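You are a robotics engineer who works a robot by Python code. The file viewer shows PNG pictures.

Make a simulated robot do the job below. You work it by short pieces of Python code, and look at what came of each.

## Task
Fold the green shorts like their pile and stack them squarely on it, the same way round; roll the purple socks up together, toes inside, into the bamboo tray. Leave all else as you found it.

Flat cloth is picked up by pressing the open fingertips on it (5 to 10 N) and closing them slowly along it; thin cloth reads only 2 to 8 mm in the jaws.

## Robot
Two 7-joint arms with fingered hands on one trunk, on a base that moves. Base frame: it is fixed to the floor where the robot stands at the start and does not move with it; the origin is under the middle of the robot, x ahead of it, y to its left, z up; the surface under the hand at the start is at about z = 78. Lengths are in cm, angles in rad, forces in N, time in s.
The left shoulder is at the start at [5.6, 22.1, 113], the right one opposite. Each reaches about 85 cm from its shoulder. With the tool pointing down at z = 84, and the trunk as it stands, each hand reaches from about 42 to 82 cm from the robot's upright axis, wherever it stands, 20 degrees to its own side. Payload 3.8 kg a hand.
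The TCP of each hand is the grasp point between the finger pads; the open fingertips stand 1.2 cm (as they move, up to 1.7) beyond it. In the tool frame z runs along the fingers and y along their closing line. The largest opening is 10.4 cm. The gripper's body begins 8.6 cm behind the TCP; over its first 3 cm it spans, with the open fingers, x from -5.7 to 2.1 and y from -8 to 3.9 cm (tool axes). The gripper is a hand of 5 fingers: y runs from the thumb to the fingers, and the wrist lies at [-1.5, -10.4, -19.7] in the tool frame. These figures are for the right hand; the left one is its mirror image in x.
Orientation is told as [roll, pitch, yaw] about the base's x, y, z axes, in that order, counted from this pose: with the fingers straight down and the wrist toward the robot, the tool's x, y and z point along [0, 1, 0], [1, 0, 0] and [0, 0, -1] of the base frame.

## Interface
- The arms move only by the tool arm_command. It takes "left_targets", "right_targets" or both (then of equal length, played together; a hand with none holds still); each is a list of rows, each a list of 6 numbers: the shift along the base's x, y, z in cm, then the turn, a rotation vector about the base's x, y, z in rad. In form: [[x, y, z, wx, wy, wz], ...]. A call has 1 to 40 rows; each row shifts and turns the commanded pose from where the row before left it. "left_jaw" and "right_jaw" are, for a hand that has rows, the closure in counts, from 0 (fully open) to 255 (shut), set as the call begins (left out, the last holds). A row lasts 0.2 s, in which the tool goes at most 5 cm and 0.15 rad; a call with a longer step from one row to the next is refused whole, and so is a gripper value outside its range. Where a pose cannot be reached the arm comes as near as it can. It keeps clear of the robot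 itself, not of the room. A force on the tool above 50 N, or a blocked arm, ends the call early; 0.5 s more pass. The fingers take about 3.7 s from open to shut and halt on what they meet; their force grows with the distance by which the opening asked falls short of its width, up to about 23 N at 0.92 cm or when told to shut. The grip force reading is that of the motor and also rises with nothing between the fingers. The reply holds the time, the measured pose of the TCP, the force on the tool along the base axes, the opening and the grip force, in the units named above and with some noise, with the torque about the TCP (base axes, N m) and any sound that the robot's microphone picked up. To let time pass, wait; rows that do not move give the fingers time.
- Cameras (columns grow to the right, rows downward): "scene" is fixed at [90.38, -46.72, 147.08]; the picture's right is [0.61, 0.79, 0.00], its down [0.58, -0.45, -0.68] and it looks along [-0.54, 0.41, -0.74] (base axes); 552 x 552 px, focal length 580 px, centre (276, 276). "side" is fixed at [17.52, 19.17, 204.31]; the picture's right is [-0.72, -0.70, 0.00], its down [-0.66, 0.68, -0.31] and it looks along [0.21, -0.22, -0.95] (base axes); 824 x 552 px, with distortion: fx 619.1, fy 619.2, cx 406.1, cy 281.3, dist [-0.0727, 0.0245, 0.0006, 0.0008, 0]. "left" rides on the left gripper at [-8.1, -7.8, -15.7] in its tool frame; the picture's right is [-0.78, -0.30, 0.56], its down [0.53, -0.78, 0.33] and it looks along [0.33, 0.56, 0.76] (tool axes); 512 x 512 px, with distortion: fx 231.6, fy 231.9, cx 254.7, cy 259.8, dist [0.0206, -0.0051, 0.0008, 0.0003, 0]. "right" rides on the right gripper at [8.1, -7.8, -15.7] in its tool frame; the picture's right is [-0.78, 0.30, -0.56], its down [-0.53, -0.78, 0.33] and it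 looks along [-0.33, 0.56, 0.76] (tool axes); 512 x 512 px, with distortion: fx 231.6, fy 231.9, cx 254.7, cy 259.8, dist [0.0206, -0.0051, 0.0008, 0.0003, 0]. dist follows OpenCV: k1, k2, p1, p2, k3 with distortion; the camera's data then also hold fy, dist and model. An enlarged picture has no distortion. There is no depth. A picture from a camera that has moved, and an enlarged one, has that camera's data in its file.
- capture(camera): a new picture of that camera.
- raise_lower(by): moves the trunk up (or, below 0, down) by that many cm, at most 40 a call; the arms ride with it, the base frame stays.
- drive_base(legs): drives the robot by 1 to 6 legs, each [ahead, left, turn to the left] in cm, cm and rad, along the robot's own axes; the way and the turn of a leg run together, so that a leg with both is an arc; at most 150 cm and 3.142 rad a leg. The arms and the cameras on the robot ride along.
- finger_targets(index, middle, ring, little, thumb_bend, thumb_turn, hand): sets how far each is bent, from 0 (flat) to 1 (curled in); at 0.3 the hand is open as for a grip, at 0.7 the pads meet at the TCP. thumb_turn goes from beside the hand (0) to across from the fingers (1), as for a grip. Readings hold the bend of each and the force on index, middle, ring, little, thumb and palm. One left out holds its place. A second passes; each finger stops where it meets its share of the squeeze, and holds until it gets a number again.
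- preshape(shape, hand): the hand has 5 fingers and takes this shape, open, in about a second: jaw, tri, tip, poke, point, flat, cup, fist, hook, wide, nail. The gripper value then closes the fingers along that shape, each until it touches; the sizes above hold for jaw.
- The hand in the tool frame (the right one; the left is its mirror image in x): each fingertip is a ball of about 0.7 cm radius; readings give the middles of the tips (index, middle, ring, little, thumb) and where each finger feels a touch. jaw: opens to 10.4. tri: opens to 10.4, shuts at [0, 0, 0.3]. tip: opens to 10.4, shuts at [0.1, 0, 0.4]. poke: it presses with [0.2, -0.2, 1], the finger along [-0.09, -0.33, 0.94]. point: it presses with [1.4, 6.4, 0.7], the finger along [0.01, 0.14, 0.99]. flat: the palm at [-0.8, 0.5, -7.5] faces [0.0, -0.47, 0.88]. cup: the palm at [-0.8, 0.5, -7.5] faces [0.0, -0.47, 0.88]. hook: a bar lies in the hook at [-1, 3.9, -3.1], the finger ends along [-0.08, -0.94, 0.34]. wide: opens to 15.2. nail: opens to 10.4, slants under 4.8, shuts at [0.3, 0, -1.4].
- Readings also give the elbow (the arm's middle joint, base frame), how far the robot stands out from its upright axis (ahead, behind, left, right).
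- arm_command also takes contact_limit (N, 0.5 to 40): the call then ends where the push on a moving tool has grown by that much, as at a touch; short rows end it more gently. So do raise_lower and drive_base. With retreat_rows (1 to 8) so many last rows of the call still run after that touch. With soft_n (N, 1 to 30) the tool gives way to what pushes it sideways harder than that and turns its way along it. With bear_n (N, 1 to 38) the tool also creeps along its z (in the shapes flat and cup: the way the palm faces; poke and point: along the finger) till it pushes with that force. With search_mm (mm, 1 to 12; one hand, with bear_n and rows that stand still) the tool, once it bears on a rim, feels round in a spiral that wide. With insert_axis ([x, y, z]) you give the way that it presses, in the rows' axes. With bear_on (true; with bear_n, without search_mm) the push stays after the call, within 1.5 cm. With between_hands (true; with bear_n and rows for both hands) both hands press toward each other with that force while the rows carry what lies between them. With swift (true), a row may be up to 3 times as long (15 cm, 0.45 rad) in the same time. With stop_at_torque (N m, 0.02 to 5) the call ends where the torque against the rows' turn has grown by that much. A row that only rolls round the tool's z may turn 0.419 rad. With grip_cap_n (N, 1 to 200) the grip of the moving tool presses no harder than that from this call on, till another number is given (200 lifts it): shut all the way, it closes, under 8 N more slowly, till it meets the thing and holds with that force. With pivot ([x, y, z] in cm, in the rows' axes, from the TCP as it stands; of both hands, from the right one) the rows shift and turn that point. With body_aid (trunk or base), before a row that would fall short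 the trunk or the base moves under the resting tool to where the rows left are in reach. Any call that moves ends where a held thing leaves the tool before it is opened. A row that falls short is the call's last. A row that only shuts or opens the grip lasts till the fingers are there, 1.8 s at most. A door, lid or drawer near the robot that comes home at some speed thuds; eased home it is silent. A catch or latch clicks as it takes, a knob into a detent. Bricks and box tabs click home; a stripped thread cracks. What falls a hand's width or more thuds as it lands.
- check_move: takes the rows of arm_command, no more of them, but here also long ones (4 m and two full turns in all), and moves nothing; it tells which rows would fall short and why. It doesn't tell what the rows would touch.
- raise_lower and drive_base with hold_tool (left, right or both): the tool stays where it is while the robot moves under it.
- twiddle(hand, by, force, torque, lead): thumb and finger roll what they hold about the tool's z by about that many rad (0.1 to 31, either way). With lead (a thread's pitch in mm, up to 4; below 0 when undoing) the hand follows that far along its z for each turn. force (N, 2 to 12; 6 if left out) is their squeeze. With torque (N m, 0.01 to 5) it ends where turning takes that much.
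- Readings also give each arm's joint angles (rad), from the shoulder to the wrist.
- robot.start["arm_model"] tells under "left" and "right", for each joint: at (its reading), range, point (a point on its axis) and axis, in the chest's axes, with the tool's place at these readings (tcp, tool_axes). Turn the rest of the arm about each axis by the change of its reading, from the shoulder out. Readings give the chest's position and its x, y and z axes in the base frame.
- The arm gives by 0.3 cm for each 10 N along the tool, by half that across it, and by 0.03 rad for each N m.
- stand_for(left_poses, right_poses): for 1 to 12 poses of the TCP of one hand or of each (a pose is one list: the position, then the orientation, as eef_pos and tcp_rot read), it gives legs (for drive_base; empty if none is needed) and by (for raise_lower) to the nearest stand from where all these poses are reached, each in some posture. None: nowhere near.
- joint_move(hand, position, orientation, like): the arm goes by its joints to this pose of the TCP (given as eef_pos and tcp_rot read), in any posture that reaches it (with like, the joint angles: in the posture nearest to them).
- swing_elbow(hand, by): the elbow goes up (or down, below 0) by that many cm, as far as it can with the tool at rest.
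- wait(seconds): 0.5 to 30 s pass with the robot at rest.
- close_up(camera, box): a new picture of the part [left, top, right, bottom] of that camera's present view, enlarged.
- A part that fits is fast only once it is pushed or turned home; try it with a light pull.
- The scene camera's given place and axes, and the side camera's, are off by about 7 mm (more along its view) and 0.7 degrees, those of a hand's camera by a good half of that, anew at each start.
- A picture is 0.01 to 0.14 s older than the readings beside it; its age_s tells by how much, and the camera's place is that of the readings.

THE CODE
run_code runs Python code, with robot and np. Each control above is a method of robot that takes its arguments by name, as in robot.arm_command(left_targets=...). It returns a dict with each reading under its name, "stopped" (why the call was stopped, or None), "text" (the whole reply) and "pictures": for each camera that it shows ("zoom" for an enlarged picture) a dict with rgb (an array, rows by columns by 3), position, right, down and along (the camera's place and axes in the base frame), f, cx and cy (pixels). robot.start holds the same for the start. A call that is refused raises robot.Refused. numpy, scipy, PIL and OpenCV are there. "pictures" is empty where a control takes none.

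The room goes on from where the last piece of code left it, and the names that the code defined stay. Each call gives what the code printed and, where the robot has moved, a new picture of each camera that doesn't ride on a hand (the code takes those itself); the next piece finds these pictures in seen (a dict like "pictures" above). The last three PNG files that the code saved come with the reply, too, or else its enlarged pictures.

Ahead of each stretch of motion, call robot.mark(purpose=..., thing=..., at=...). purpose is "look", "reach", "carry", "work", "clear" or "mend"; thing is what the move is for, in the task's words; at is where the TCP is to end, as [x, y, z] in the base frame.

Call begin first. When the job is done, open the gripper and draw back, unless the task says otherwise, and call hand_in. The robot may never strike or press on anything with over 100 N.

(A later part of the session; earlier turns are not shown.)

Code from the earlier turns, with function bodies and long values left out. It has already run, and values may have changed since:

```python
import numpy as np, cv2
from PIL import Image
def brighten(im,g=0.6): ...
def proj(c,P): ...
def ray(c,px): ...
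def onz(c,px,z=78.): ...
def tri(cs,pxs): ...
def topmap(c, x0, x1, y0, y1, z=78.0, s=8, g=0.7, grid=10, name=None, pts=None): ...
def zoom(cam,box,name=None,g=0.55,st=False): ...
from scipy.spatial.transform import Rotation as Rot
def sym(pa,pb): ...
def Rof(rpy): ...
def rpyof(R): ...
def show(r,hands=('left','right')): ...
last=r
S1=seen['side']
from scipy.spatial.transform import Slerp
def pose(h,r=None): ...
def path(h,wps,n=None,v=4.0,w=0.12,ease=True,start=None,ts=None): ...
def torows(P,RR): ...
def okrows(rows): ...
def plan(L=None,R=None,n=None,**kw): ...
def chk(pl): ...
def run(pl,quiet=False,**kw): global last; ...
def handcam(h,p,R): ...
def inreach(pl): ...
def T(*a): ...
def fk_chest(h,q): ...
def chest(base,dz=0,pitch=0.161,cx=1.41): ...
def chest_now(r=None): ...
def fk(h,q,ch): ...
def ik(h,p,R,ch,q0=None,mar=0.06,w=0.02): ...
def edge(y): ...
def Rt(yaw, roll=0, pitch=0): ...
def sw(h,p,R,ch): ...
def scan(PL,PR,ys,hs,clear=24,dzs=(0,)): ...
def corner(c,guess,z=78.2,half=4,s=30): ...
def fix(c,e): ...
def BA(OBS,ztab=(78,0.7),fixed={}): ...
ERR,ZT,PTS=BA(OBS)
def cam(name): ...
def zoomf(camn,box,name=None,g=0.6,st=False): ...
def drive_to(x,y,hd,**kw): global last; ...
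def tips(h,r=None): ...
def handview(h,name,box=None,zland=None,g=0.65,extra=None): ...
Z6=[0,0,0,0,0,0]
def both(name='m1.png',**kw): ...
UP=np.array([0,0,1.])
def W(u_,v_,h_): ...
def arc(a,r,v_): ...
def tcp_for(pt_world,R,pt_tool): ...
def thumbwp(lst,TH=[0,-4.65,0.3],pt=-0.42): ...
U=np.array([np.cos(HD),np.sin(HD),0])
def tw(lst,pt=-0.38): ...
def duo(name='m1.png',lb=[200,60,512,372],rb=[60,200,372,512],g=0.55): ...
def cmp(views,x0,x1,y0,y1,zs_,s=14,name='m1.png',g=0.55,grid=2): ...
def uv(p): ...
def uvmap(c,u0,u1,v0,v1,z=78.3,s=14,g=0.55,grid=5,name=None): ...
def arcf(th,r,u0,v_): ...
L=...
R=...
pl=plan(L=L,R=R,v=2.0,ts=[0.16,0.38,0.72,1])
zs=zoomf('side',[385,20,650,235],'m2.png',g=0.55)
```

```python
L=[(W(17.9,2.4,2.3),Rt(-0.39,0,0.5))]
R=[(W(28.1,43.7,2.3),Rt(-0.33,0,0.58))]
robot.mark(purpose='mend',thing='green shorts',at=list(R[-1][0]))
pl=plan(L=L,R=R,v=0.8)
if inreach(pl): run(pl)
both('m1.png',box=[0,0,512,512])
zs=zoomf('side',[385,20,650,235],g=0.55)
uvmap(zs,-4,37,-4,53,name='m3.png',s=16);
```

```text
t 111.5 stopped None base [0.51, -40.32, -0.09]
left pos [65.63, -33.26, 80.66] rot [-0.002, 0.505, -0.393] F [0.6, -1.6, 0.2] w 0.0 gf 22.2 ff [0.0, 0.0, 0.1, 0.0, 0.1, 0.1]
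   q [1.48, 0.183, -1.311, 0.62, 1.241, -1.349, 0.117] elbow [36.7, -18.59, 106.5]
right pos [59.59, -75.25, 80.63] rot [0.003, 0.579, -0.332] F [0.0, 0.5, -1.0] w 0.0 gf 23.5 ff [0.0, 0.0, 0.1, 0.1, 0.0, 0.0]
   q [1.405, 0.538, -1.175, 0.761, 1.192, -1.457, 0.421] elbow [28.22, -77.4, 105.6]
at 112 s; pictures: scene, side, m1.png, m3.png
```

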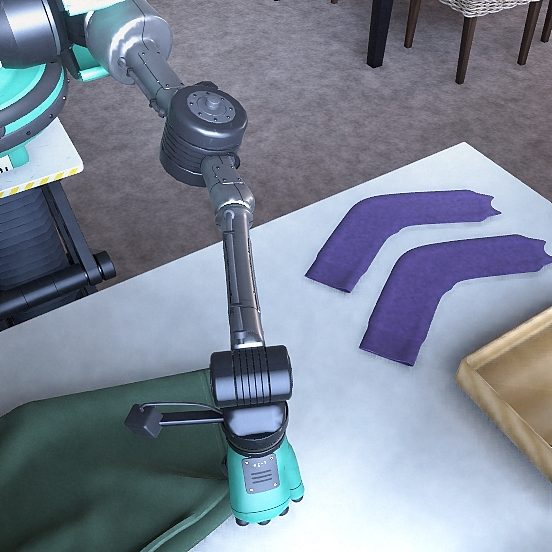

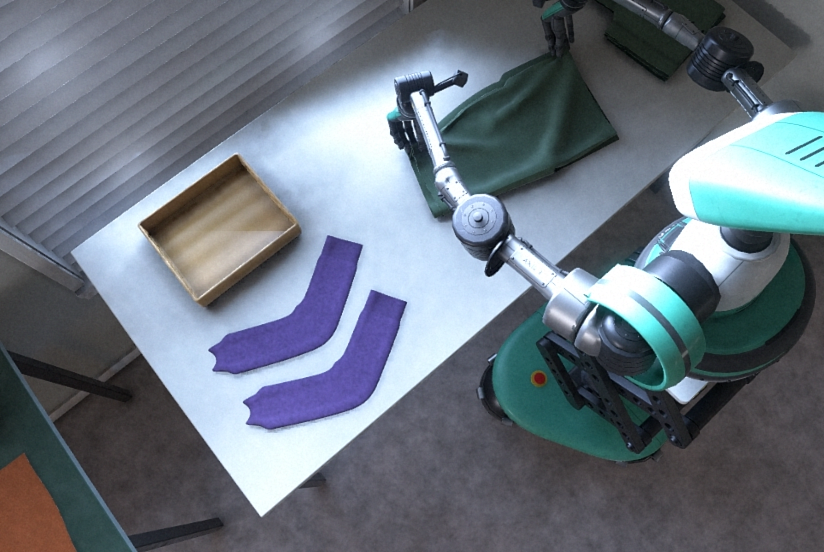

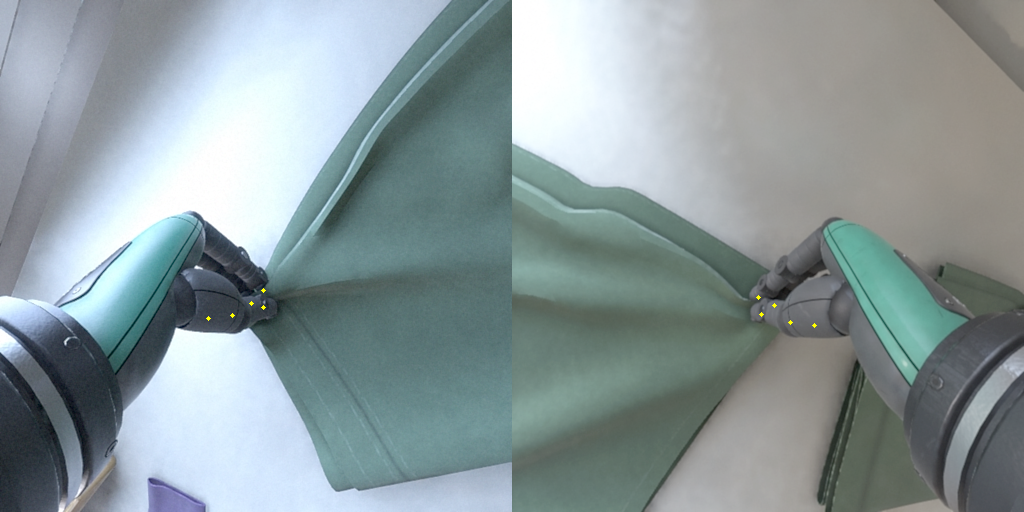

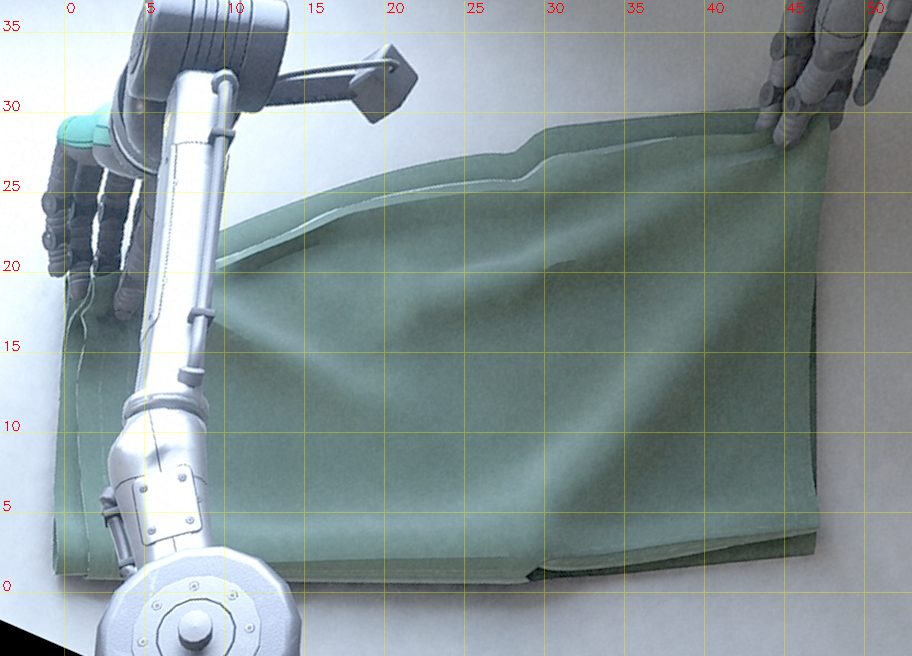

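```python
robot.mark(purpose='clear',thing='green shorts',at=list(W(36,43.7,8)))
pL,RL=pose('left'); pR,RR_=pose('right')
run(plan(L=[(pL+0.6*U,Rt(-0.39,0,0.4))],R=[(pR+0.6*U,Rt(-0.33,0,0.45))],n=5,ease=False),left_jaw=140,right_jaw=140)
TH=[0,-3.15,0.3]
def tp(u_,v_,z,yw,pt):
    R=Rt(yw,0,pt); p=W(u_,v_,0); p[2]=z; return (tcp_for(p,R,TH),R)
L=[tp(17.5,2.3,80.2,-0.39,0.0),tp(21.5,2.3,79.7,-0.39,-0.25),tp(23,2.5,84,-0.39,-0.3)]
R=[tp(27.8,43.7,80.0,-0.33,0.0),tp(32.5,43.9,79.4,-0.33,-0.25),tp(33.5,44,84,-0.33,-0.3)]
pl=plan(L=L,R=R,v=2.2)
if inreach(pl): run(pl)
zs=zoomf('side',[385,20,650,235],'m2.png',g=0.55)
uvmap(zs,-4,37,-4,53,name='m3.png',s=16);
```

```text
t 113.1 stopped None base [0.51, -40.32, -0.09]
left pos [66.21, -33.48, 80.72] rot [-0.002, 0.396, -0.393] F [0.8, -1.4, 0.4] w 4.66 gf 0.0 ff [0.1, 0.1, 0.1, 0.1, 0.0, 0.0]
   q [1.449, 0.3, -1.306, 0.838, 1.199, -1.274, 0.218] elbow [36.3, -15.09, 105.59]
right pos [60.2, -75.45, 80.6] rot [0.0, 0.456, -0.332] F [0.0, 0.2, -0.8] w 4.53 gf 0.1 ff [0.1, 0.1, 0.0, 0.0, 0.1, 0.1]
   q [1.386, 0.649, -1.22, 0.972, 1.173, -1.36, 0.534] elbow [26.29, -79.98, 105.29]
t 115.7 stopped None base [0.51, -40.32, -0.09]
left pos [73.06, -36.19, 85.14] rot [0.003, -0.293, -0.391] F [-0.1, 0.0, -0.1] w 4.67 gf 0.0 ff [0.0, 0.0, 0.0, 0.0, 0.1, 0.0]
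   q [1.34, 0.55, -1.309, 1.271, 0.735, -0.682, 0.639] elbow [33.78, -8.01, 103.7]
right pos [67.28, -78.58, 85.23] rot [-0.003, -0.3, -0.328] F [0.4, 0.2, -0.9] w 4.53 gf 0.1 ff [0.1, 0.0, 0.0, 0.1, 0.0, 0.0]
   q [1.255, 0.89, -1.23, 1.426, 0.49, -0.867, 1.066] elbow [20.7, -85.1, 104.48]
at 116 s; pictures: scene, side, m2.png, m3.png
```

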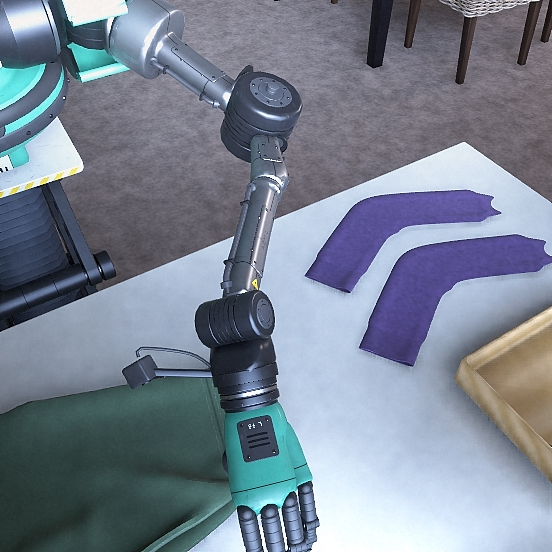

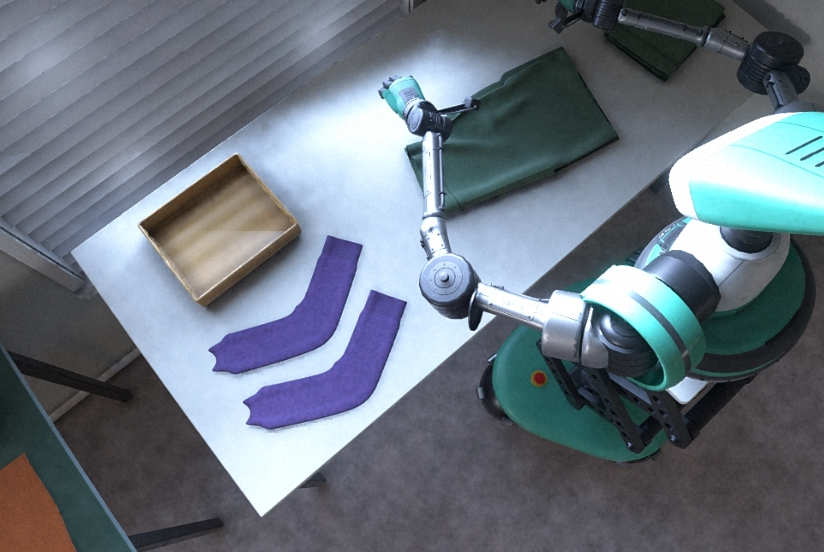

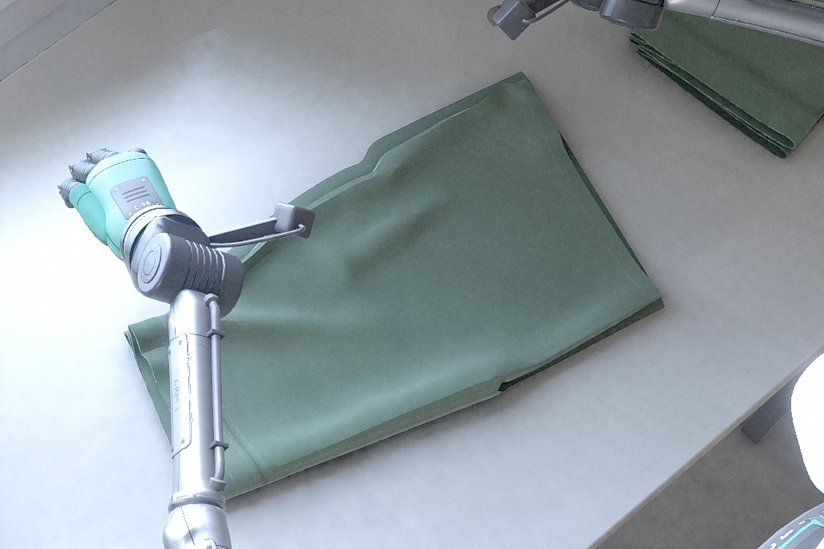

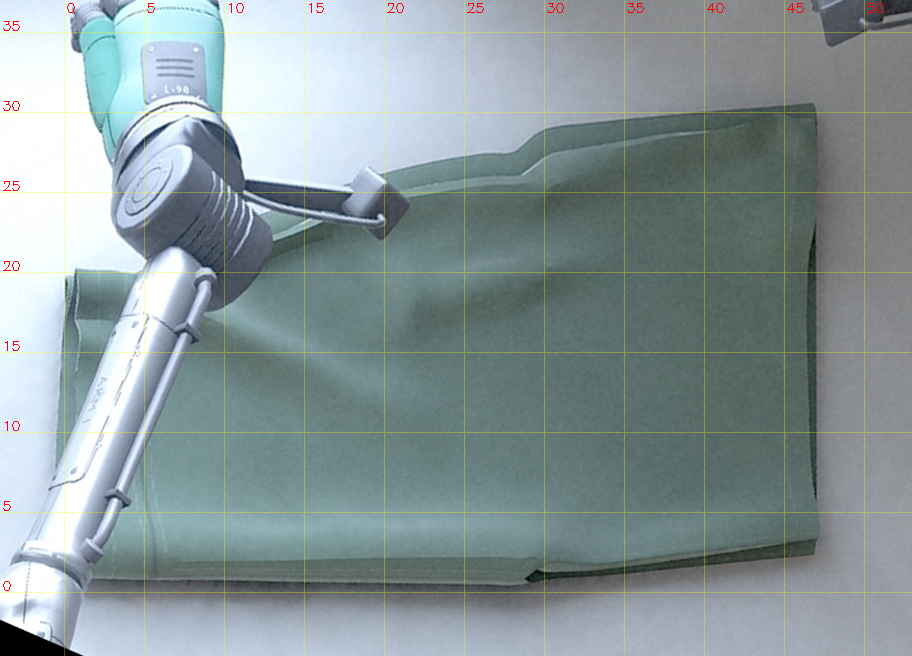

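```python
Sx=fix(S1,ERR['side'])
topmap(Sx,-50,40,-100,10,z=22,s=7,name='m1.png',g=0.55)
topmap(fix(seen['side'],ERR['side']),-40,50,-150,-60,z=0,s=8,name='m2.png',g=0.5)
HD2=-0.415
gL=W(23.4,26.4,0.9); gR=W(2.8,26.9,0.9); print(gL,gR)
yw=HD2-np.pi/2+0.12
print('pick'); scan([(gL,Rt(yw,-0.1)),(gL+[0,0,28],Rt(yw,-0.1))],[(gR,Rt(yw,0.1)),(gR+[0,0,28],Rt(yw,0.1))],[-10,-20,-30],[-0.8,-1.0,-1.2],clear=25)
```

```text
[ 61.77232211 -57.45556242  79.2       ] [ 42.49249483 -50.18244342  79.2       ]
pick
0 [  2.35 -10.    -0.8 ]  l d70 e5.2 l d69 e4.9 r d55 e0.0 r d55 e0.0
0 [  2.35 -10.    -1.  ]  l d65 e2.3 l d65 e2.1 r d59 e0.0 r d59 e0.0
0 [  2.35 -10.    -1.2 ]  l d62 e0.0 l d62 e0.0 r d62 e3.6 r d62 e3.5
0 [  1.3 -20.   -0.8]  l d64 e1.0 l d63 e0.9 r d55 e0.0 r d55 e0.0
0 [  1.3 -20.   -1. ]  l d60 e0.0 l d59 e0.0 r d58 e1.3 r d58 e1.3
0 [  1.3 -20.   -1.2]  l d56 e0.0 l d56 e0.0 r d62 e5.4 r d61 e5.3
0 [  0.25 -30.    -0.8 ]  l d59 e0.0 l d59 e0.0 r d57 e0.7 r d57 e0.8
0 [  0.25 -30.    -1.  ]  l d55 e0.0 l d55 e0.0 r d60 e4.7 r d60 e4.7
0 [  0.25 -30.    -1.2 ]  l d52 e0.0 l d52 e0.0 r d62 e8.4 r d62 e8.4
at 116 s; pictures: m1.png, m2.png
```

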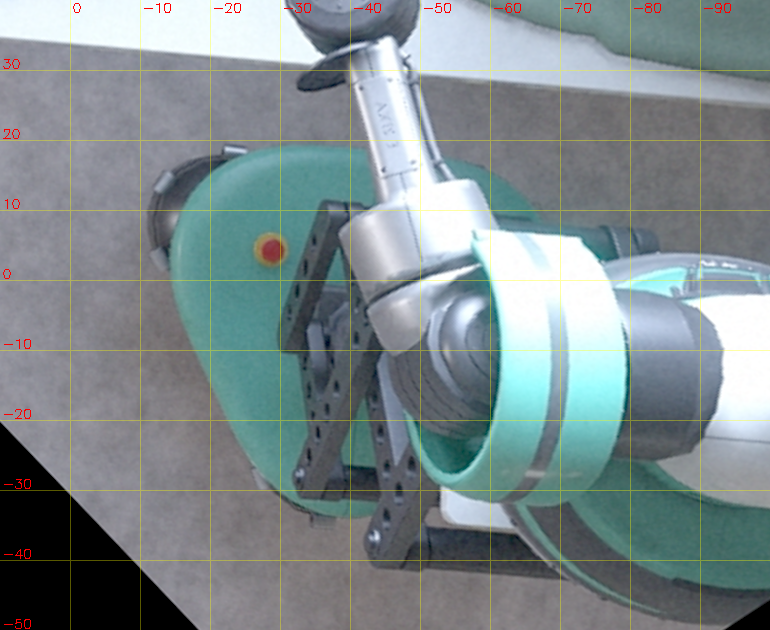

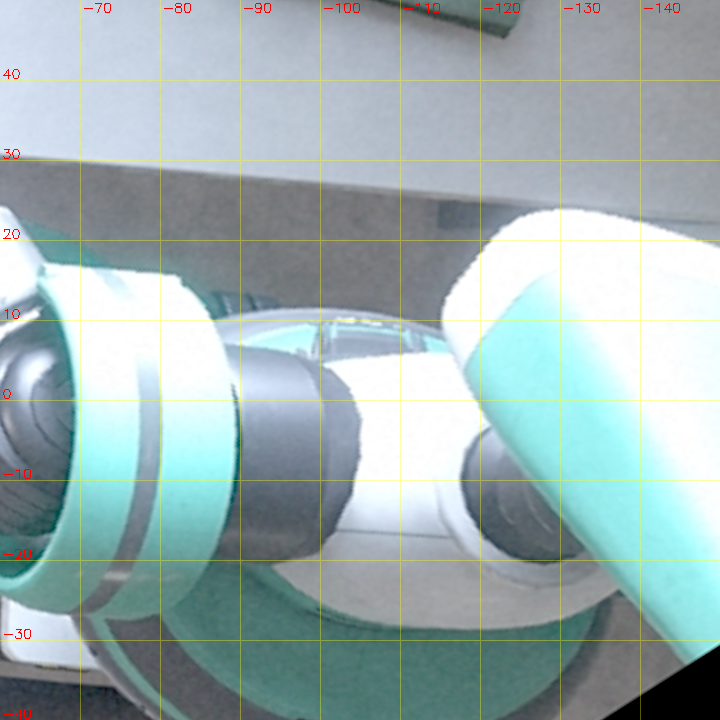

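```python
def camp(h,p,R): return np.array(p)+R@np.array([8.1 if h=='right' else -8.1,-7.8,-15.7])
def marg(h,p,R,ch,q0=None):
    q,e=ik(h,np.array(p),R,ch,q0,mar=0.12); return e,sw(h,p,R,ch),q
qL0=[1.3,0.5,-1.3,1.2,1.5,-0.9,0.0]; qR0=[1.2,0.5,-1.2,1.3,0.3,-1.8,1.6]
P0=HD2-np.pi/2
for dyl,rl,dyr,rr in [(0.2,0.0,0.25,0.15),(0.3,0.05,0.3,0.15)]:
    RL_=Rt(P0+dyl,rl); RR2=Rt(P0+dyr,rr)
    print('cam sep',np.linalg.norm(camp('left',gL,RL_)-camp('right',gR,RR2)).round(1))
    for y in (-22,-28,-34):
        for hd in (-0.65,-0.8,-0.95):
            b=(edge(y)-24,y,hd); ch=chest(b)
            a=marg('left',gL,RL_,ch,qL0); c=marg('right',gR,RR2,ch,qR0)
            print(np.round(b,2),'L e%.1f d%.0f'%a[:2],'R e%.1f d%.0f'%c[:2],c[2].round(2))
```

```text
cam sep 7.8
[  2.09 -22.    -0.65] L e0.2 d62 R e0.0 d49 [ 1.42  0.11 -1.65  1.51  0.77 -1.89  2.52]
[  2.09 -22.    -0.8 ] L e0.0 d59 R e0.0 d52 [ 1.32 -0.07 -1.57  1.36  0.61 -1.89  2.35]
[  2.09 -22.    -0.95] L e0.0 d56 R e0.0 d55 [ 1.15 -0.28 -1.43  1.2   0.32 -1.88  2.13]
[  1.46 -28.    -0.65] L e0.0 d59 R e0.0 d51 [ 1.47 -0.05 -1.74  1.44  0.89 -1.89  2.64]
[  1.46 -28.    -0.8 ] L e0.0 d56 R e0.0 d53 [ 1.38 -0.23 -1.68  1.29  0.75 -1.89  2.49]
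[  1.46 -28.    -0.95] L e0.0 d53 R e2.0 d56 [ 1.23 -0.28 -1.57  1.31  0.49 -1.86  2.32]
[  0.83 -34.    -0.65] L e0.0 d56 R e0.0 d53 [ 1.5  -0.23 -1.79  1.32  0.98 -1.89  2.71]
[  0.83 -34.    -0.8 ] L e0.0 d54 R e1.9 d55 [ 1.34 -0.28 -1.67  1.33  0.73 -1.89  2.55]
[  0.83 -34.    -0.95] L e0.0 d51 R e4.7 d57 [ 1.15 -0.28 -1.57  1.42  0.44 -1.87  2.37]
cam sep 7.5
[  2.09 -22.    -0.65] L e0.0 d61 R e0.0 d49 [ 1.39  0.13 -1.62  1.54  0.72 -1.89  2.46]
[  2.09 -22.    -0.8 ] L e0.0 d57 R e0.0 d51 [ 1.28 -0.06 -1.53  1.39  0.54 -1.89  2.29]
[  2.09 -22.    -0.95] L e0.0 d54 R e0.0 d54 [ 1.15 -0.25 -1.43  1.23  0.31 -1.86  2.09]
[  1.46 -28.    -0.65] L e0.0 d57 R e0.0 d50 [ 1.45 -0.03 -1.72  1.47  0.84 -1.89  2.59]
[  1.46 -28.    -0.8 ] L e0.0 d54 R e0.0 d53 [ 1.36 -0.2  -1.65  1.32  0.69 -1.89  2.43]
[  1.46 -28.    -0.95] L e0.0 d51 R e1.7 d55 [ 1.22 -0.28 -1.57  1.31  0.48 -1.85  2.28]
[  0.83 -34.    -0.65] L e0.0 d55 R e0.0 d52 [ 1.48 -0.21 -1.77  1.35  0.93 -1.89  2.67]
[  0.83 -34.    -0.8 ] L e0.0 d52 R e1.6 d54 [ 1.33 -0.28 -1.67  1.33  0.69 -1.89  2.5 ]
[  0.83 -34.    -0.95] L e0.0 d49 R e4.3 d57 [ 1.14 -0.28 -1.57  1.43  0.41 -1.86  2.33]
at 116 s; pictures: none, as the robot has not moved
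```

```python
A=np.array([36.5,-89.6,80.0]); HP=0.065; U2=np.array([np.cos(HP),np.sin(HP),0]); V2=np.array([np.sin(HP),-np.cos(HP),0])
def WP(u_,v_,h_): return A+u_*U2+v_*V2+h_*UP
def Rh(yaw,dy,roll,pitch):  # pitch about the fold line, on top of the grasp's own offsets
    return Rot.from_euler('z',yaw).as_matrix()@Rot.from_euler('y',pitch).as_matrix()@Rt(dy,roll)
DL,RLl,DR,RRl=0.2,0.0,0.25,0.15
for b in [(-3.5,-80,-0.7),(-4,-84,-0.7),(-4,-84,-0.55),(-4.5,-88,-0.6)]:
    ch=chest(b); s=''
    for v_,h_,pt in [(-5,25,-0.3),(10,15,0.0),(23.5,3.5,0.35),(31,3,-0.1)]:
        a=marg('left',WP(23.4,v_,h_),Rh(HP-np.pi/2,DL,RLl,pt),ch,qL0); c=marg('right',WP(2.8,v_,h_),Rh(HP-np.pi/2,DR,RRl,pt),ch,qR0)
        s+=' | L e%.1f d%.0f'%a[:2]+' R e%.1f d%.0f'%c[:2]
    print(b,s, fk('right',c[2],ch)[2][3].round())
```

```text
(-3.5, -80, -0.7)  | L e0.0 d44 R e6.1 d54 | L e0.0 d49 R e0.0 d47 | L e0.3 d63 R e0.0 d50 | L e0.0 d62 R e0.0 d50 [   3. -121.  101.]
(-4, -84, -0.7)  | L e0.0 d44 R e8.6 d57 | L e0.0 d48 R e0.0 d49 | L e0.0 d60 R e0.0 d49 | L e0.0 d60 R e0.0 d50 [   4. -123.   99.]
(-4, -84, -0.55)  | L e0.0 d46 R e6.0 d55 | L e0.0 d51 R e0.0 d46 | L e1.0 d64 R e0.0 d46 | L e0.6 d63 R e0.0 d46 [   5. -126.  100.]
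(-4.5, -88, -0.6)  | L e0.0 d47 R e9.5 d59 | L e0.0 d49 R e0.0 d49 | L e0.0 d60 R e0.0 d47 | L e0.0 d60 R e0.0 d48 [   6. -127.   98.]
at 116 s; pictures: none, as the robot has not moved
```

```python
for (DL,RLl,DR,RRl) in [(0.2,0.28,0.25,0.38),(0.25,0.35,0.3,0.45)]:
  print('sep',np.linalg.norm(camp('left',WP(23.4,0,0),Rh(HP-np.pi/2,DL,RLl,0))-camp('right',WP(2.8,0,0),Rh(HP-np.pi/2,DR,RRl,0))).round(1))
  for b in [(-3.5,-76,-0.55),(-3.5,-80,-0.5),(-4,-83,-0.45),(-4,-80,-0.6)]:
    ch=chest(b); s=''
    for v_,h_,pt in [(3,20.5,-0.25),(12,14,0.0),(23.5,3.5,0.35),(31,3,-0.1)]:
        a=marg('left',WP(23.4,v_,h_),Rh(HP-np.pi/2,DL,RLl,pt),ch,qL0); c=marg('right',WP(2.8,v_,h_),Rh(HP-np.pi/2,DR,RRl,pt),ch,qR0)
        s+=' | L e%.1f d%.0f'%a[:2]+' R e%.1f d%.0f'%c[:2]
    print(b,s, fk('right',c[2],ch)[2][3].round())
```

```text
sep 9.2
(-3.5, -76, -0.55)  | L e0.0 d44 R e0.0 d42 | L e0.0 d52 R e0.0 d39 | L e2.8 d66 R e0.0 d44 | L e2.6 d65 R e0.0 d44 [  -2. -121.   98.]
(-3.5, -80, -0.5)  | L e0.0 d44 R e0.0 d43 | L e0.0 d51 R e0.0 d39 | L e1.5 d64 R e0.0 d42 | L e1.1 d64 R e0.0 d42 [  -0. -125.   97.]
(-4, -83, -0.45)  | L e0.0 d45 R e0.0 d44 | L e0.0 d51 R e0.0 d39 | L e1.0 d64 R e0.0 d40 | L e0.6 d63 R e0.0 d41 [   1. -127.   96.]
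(-4, -80, -0.6)  | L e0.0 d42 R e0.0 d45 | L e0.0 d49 R e0.0 d41 | L e0.1 d62 R e0.0 d44 | L e0.0 d62 R e0.0 d45 [  -1. -123.   97.]
sep 10.3
(-3.5, -76, -0.55)  | L e0.0 d43 R e0.0 d40 | L e0.0 d51 R e0.0 d38 | L e2.4 d65 R e0.0 d43 | L e2.2 d65 R e0.0 d44 [  -3. -122.   98.]
(-3.5, -80, -0.5)  | L e0.0 d43 R e0.0 d41 | L e0.0 d50 R e0.0 d37 | L e1.0 d64 R e0.0 d41 | L e0.7 d63 R e0.0 d41 [  -2. -126.   98.]
(-4, -83, -0.45)  | L e0.0 d43 R e0.0 d42 | L e0.0 d50 R e0.0 d37 | L e0.5 d63 R e0.0 d39 | L e0.2 d62 R e0.0 d40 [  -0. -128.   97.]
(-4, -80, -0.6)  | L e0.0 d41 R e0.0 d43 | L e0.0 d48 R e0.0 d40 | L e0.0 d62 R e0.0 d43 | L e0.0 d61 R e0.0 d44 [  -3. -124.   97.]
at 116 s; pictures: none, as the robot has not moved
```

```python
robot.mark(purpose='reach',thing='green shorts',at=list(gR))
drive_to(1.6,-23,-0.8)
DL,RLl,DR,RRl=0.2,0.0,0.25,0.13
RgL=Rt(P0+DL,RLl); RgR=Rt(P0+DR,RRl)
pL,RL=pose('left'); pR,RR_=pose('right')
pl=plan(L=[(gL+[0,-1,6],Rt(P0+0.4,0,-0.1)),(gL+[0,0,3.3],RgL)],R=[(gR+[-3,-8,8],Rt(P0+0.45,0.1,-0.1)),(gR+[0,0,3.3],RgR)])
ok=inreach(pl); print(ok)
```

```text
t 118.0 stopped None base [1.15, -22.76, -0.795]
left pos [59.01, -67.44, 85.16] rot [0.004, -0.291, -1.096] F [0.3, 0.6, -0.1] w 4.67 gf 0.1 ff [0.1, 0.1, 0.0, 0.0, 0.0, 0.0]
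   q [1.34, 0.55, -1.309, 1.269, 0.735, -0.682, 0.639] elbow [47.4, -20.42, 103.72]
right pos [27.14, -95.95, 85.15] rot [-0.004, -0.3, -1.033] F [0.5, 0.5, -0.6] w 4.53 gf 0.2 ff [0.0, 0.0, 0.0, 0.0, 0.0, 0.0]
   q [1.253, 0.89, -1.23, 1.424, 0.489, -0.867, 1.066] elbow [-12.5, -70.71, 104.5]
True
at 118 s; pictures: scene, side
```

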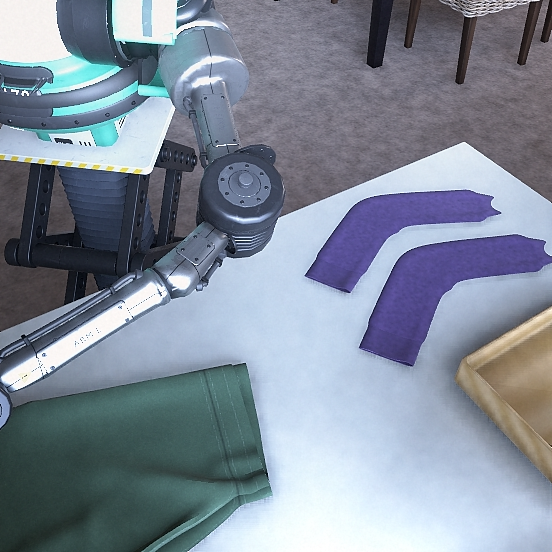

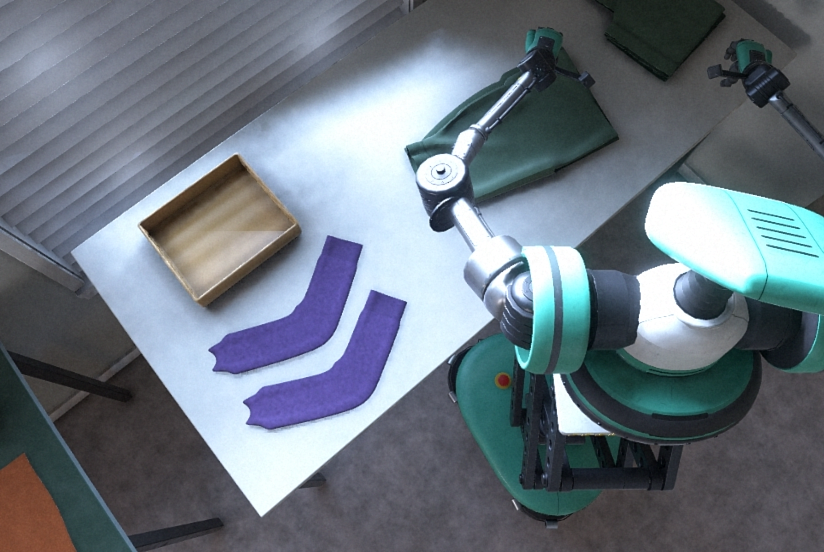

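```python
R4=cam('right'); L4=cam('left')
run(pl,left_jaw=115,right_jaw=115)
both('m1.png',box=[60,120,452,512],zland=78.4,extra=[W(u_,26.6,0.1) for u_ in (0,5,10,15,20,25)])
a=topmap(R4,28,72,-122,-82,z=80.3,s=12,grid=5,pts=[A,WP(0,26,0),WP(19.3,0,0),WP(28.3,26,0)]); b=topmap(L4,28,72,-122,-82,z=80.3,s=12,grid=5,pts=[A,WP(0,26,0),WP(19.3,0,0),WP(28.3,26,0)])
Image.fromarray(np.hstack([a,b])).save('m2.png')
```

```text
t 121.9 stopped None base [1.16, -22.75, -0.795]
left pos [61.85, -57.35, 82.54] rot [0.005, 0.0, -1.783] F [0.1, -0.2, -0.5] w 5.68 gf 0.0 ff [0.0, 0.0, 0.0, 0.1, 0.1, 0.0]
   q [1.391, 0.593, -1.253, 0.935, 1.73, -1.018, -0.827] elbow [48.21, -19.51, 105.43]
right pos [42.52, -50.1, 82.59] rot [0.127, -0.002, -1.733] F [0.5, 0.0, -0.6] w 5.76 gf 0.1 ff [0.0, 0.0, 0.0, 0.1, 0.0, 0.0]
   q [1.365, -0.124, -1.531, 1.346, 0.649, -1.957, 2.332] elbow [12.8, -57.18, 102.99]
at 122 s; pictures: scene, side, m1.png, m2.png
```

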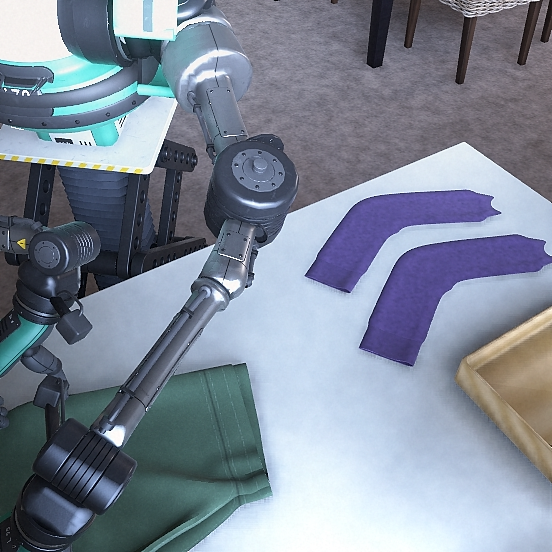

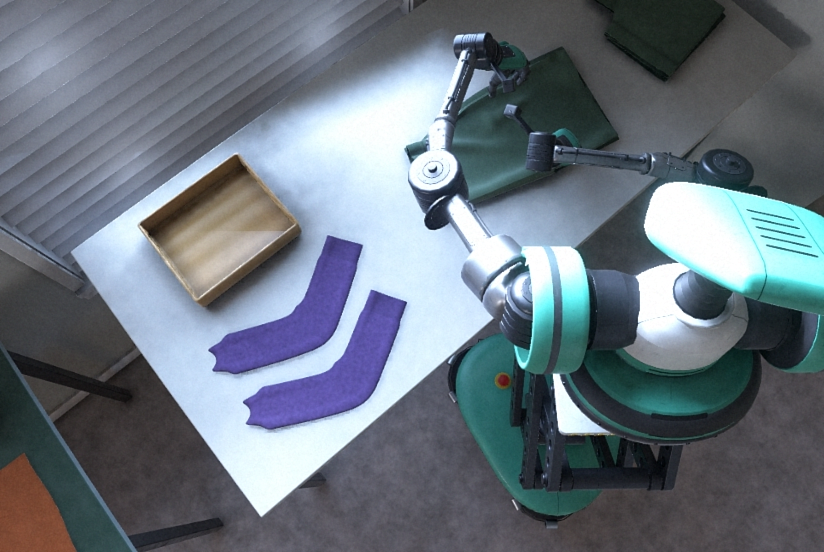

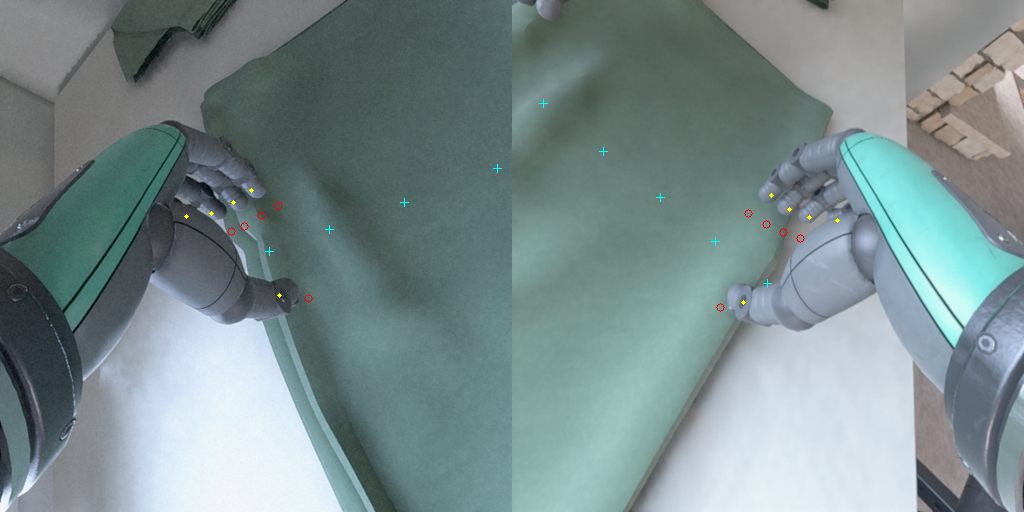

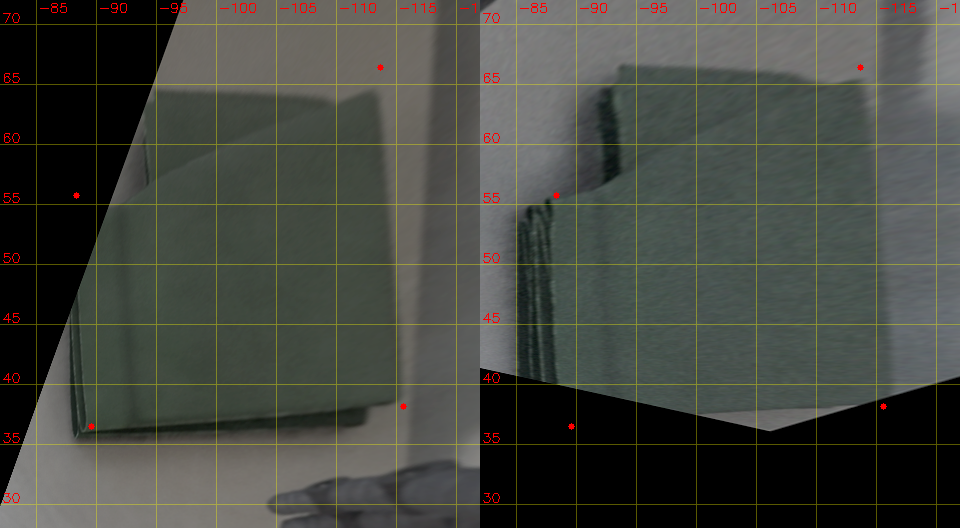

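```python
robot.mark(purpose='reach',thing='green shorts',at=list(gR))
rows=[[0,0,-1.3,0,0,0],[0,0,-1.2,0,0,0]]+[Z6]*6
pl={'left_targets':rows,'right_targets':rows}
if inreach(pl):
    r=run(pl,bear_n=7)
    rows=[Z6]*11
    r=run({'left_targets':rows,'right_targets':rows},bear_n=7,left_jaw=255,right_jaw=255)
both('m1.png',box=[60,120,452,512])
```

```text
t 124.0 stopped None base [1.16, -22.75, -0.795]
left pos [61.81, -57.39, 79.18] rot [0.002, -0.004, -1.78] F [-1.1, 0.8, 6.4] w 5.64 gf 0.1 ff [0.0, 0.1, 0.0, 0.0, 0.0, 0.0]
   q [1.337, 0.546, -1.234, 0.852, 1.735, -0.984, -0.895] elbow [47.39, -20.49, 103.91]
right pos [42.66, -50.04, 79.22] rot [0.131, -0.002, -1.731] F [1.4, -0.5, 6.8] w 5.74 gf 0.1 ff [0.1, 0.0, 0.0, 0.0, 0.0, 0.0]
   q [1.311, -0.136, -1.564, 1.288, 0.606, -1.894, 2.337] elbow [12.5, -56.41, 101.49]
t 129.2 stopped None base [1.16, -22.75, -0.795]
left pos [61.81, -57.41, 79.26] rot [0.003, -0.002, -1.78] F [-0.1, 0.3, 7.0] w 0.0 gf 22.8 ff [0.1, 0.0, 0.1, 0.1, 0.0, 0.0]
   q [1.339, 0.548, -1.236, 0.855, 1.731, -0.984, -0.892] elbow [47.41, -20.4, 104.02]
right pos [42.61, -50.11, 79.37] rot [0.132, -0.005, -1.731] F [0.7, -0.8, 7.6] w 0.0 gf 23.4 ff [0.0, 0.1, 0.0, 0.0, 0.1, 0.0]
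   q [1.311, -0.134, -1.562, 1.292, 0.602, -1.897, 2.335] elbow [12.5, -56.5, 101.49]
at 129 s; pictures: scene, side, m1.png
```

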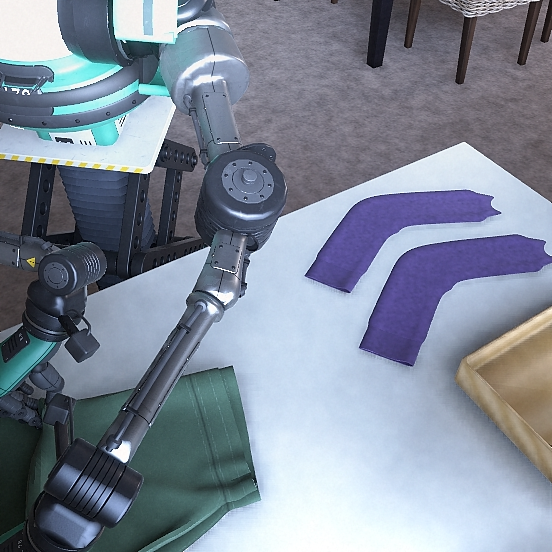

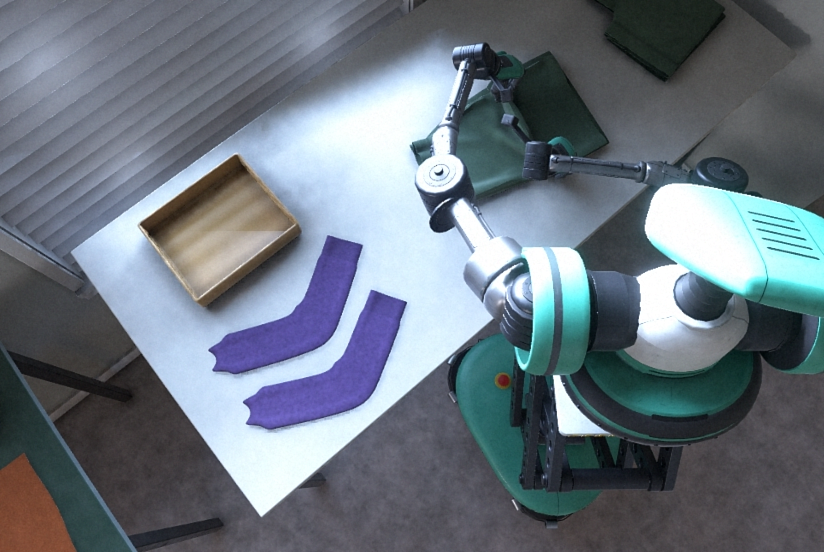

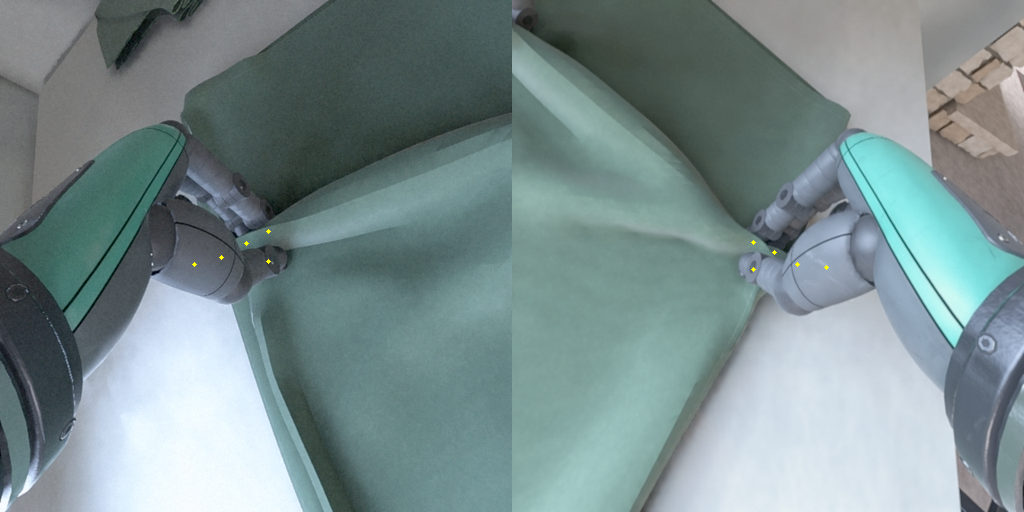

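```python
HP=0.075; U2=np.array([np.cos(HP),np.sin(HP),0]); V2=np.array([np.sin(HP),-np.cos(HP),0]); A=np.array([36.5,-89.3,80.0])
BF=(-3.5,-81,-0.65)
def rebase(p,R,b_from,b_to):
    Rz=Rot.from_euler('z',b_to[2]-b_from[2]).as_matrix()
    return Rz@(np.array(p)-[b_from[0],b_from[1],0])+[b_to[0],b_to[1],0], Rz@R
pL,RL=pose('left'); pR,RR_=pose('right'); SEP=np.linalg.norm(pL-pR); print(SEP,uv(pL),uv(pR))
bn=last['robot x, y, heading']
uR=2.9; uL=uR+SEP-0.1
cL=rebase(WP(uL,3.2,21),Rh(HP-np.pi/2,0.2,0.2,-0.2),BF,bn); cR=rebase(WP(uR,3,21),Rh(HP-np.pi/2,0.25,0.32,-0.2),BF,bn)
print(cL[0],cR[0])
def mid(a,b,t,tz,tr):
    p=a[0]+(b[0]-a[0])*np.array([t,t,tz]); R=Slerp([0,1],Rot.from_matrix([a[1],b[1]]))(tr).as_matrix(); return p,R
L=[mid((pL,RL),cL,0.12,0.25,0.25),mid((pL,RL),cL,0.5,0.62,0.65),cL]; R=[mid((pR,RR_),cR,0.12,0.25,0.25),mid((pR,RR_),cR,0.5,0.62,0.65),cR]
robot.mark(purpose='work',thing='green shorts',at=list(cR[0]))
pl=plan(L=L,R=R,v=2.0,ts=[0.25,0.6,1])
if inreach(pl):
    run(pl)
    both('m1.png',box=[0,0,512,512])
```

```text
20.541229271881466 [23.4 26.3] [ 2.9 26.8]
[ 62.60119856 -41.56731144 101.        ] [ 42.22401843 -39.93808347 101.        ]
t 133.9 stopped None base [1.16, -22.75, -0.795]
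left pos [62.59, -41.5, 100.53] rot [0.159, -0.192, -1.441] F [-0.7, 0.6, -1.0] w 0.0 gf 23.3 ff [0.0, 0.0, 0.0, 0.0, 0.1, 0.0]
   q [1.438, 1.381, -1.107, 1.869, 1.569, -0.904, -0.208] elbow [46.78, 2.11, 111.9]
right pos [42.23, -39.98, 100.66] rot [0.272, -0.188, -1.393] F [1.6, -0.1, -1.8] w 0.0 gf 22.3 ff [0.0, 0.0, 0.0, 0.1, 0.0, 0.0]
   q [2.002, -0.237, -1.611, 1.653, 1.089, -1.936, 2.438] elbow [15.01, -54.87, 120.29]
at 134 s; pictures: scene, side, m1.png
```

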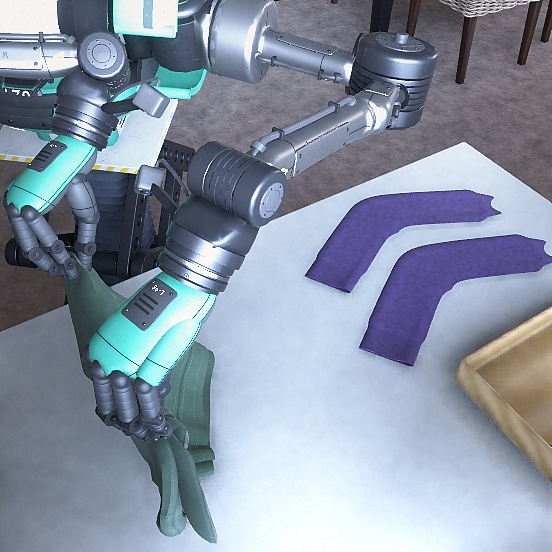

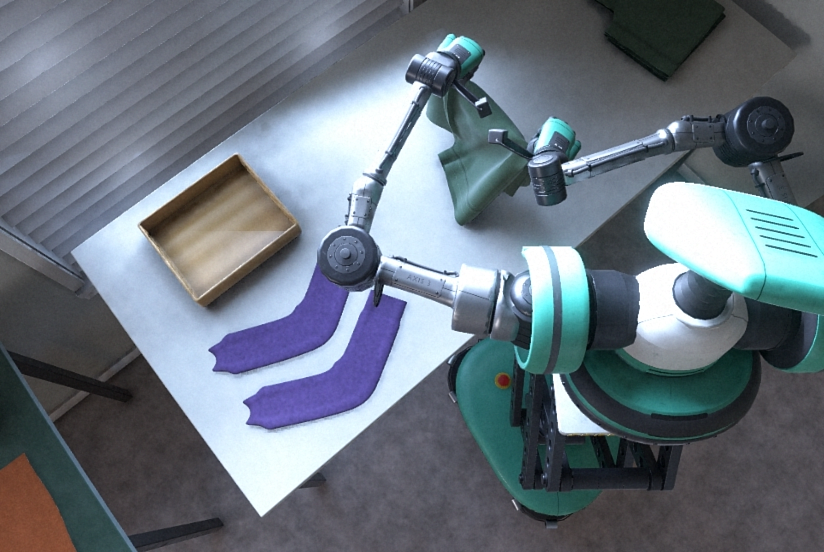

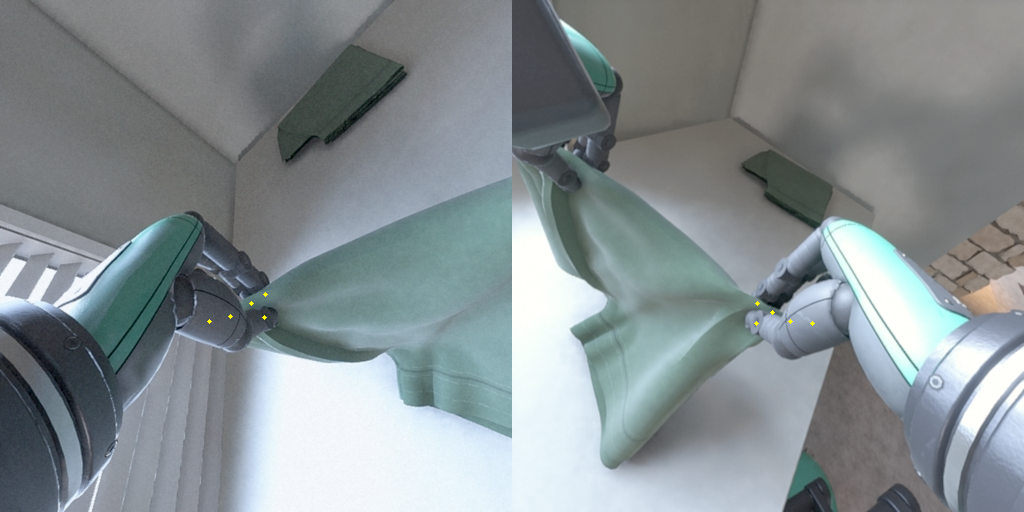

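```python
zc=zoomf('scene',[40,240,300,552],'m1.png',g=0.55)
zs=zoomf('side',[410,60,560,235],'m2.png',g=0.55)
```

```text
at 136 s; pictures: m1.png, m2.png
```

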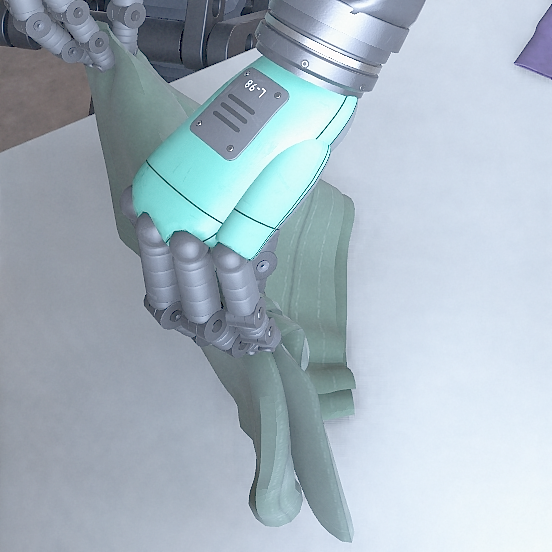

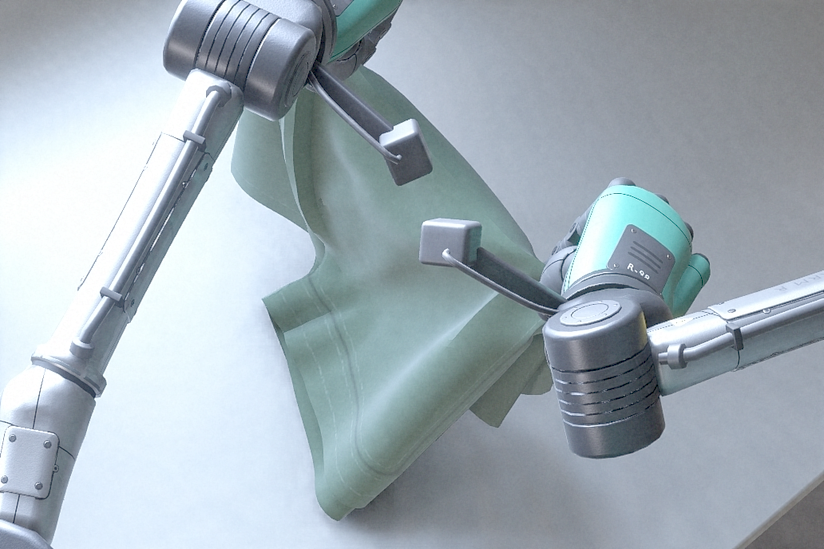

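```python
robot.mark(purpose='carry',thing='green shorts',at=list(WP(uR,3,21)))
drive_to(*BF)
def uv2(p): p=np.asarray(p); return np.round([(p-A)@U2,(p-A)@V2,p[2]-80],1)
print(uv2(pose('left')[0]),uv2(pose('right')[0]))
both('m1.png',box=[0,0,512,512])
zs=zoomf('side',[520,0,760,160],'m2.png',g=0.5)
```

```text
t 139.7 stopped None base [-2.48, -80.84, -0.644]
left pos [61.21, -89.6, 100.59] rot [0.159, -0.193, -1.29] F [-0.8, 0.2, -1.1] w 0.0 gf 22.9 ff [0.0, 0.1, 0.1, 0.1, 0.0, 0.1]
   q [1.438, 1.381, -1.107, 1.869, 1.569, -0.904, -0.208] elbow [38.99, -49.0, 112.02]
right pos [40.85, -91.16, 100.69] rot [0.272, -0.19, -1.241] F [1.5, 0.8, -0.9] w 0.0 gf 23.2 ff [0.0, 0.0, 0.1, 0.0, 0.0, 0.1]
   q [2.002, -0.237, -1.613, 1.653, 1.089, -1.936, 2.438] elbow [16.19, -110.21, 120.3]
[24.6  2.2 20.6] [ 4.2  2.2 20.7]
at 140 s; pictures: scene, side, m1.png, m2.png
```

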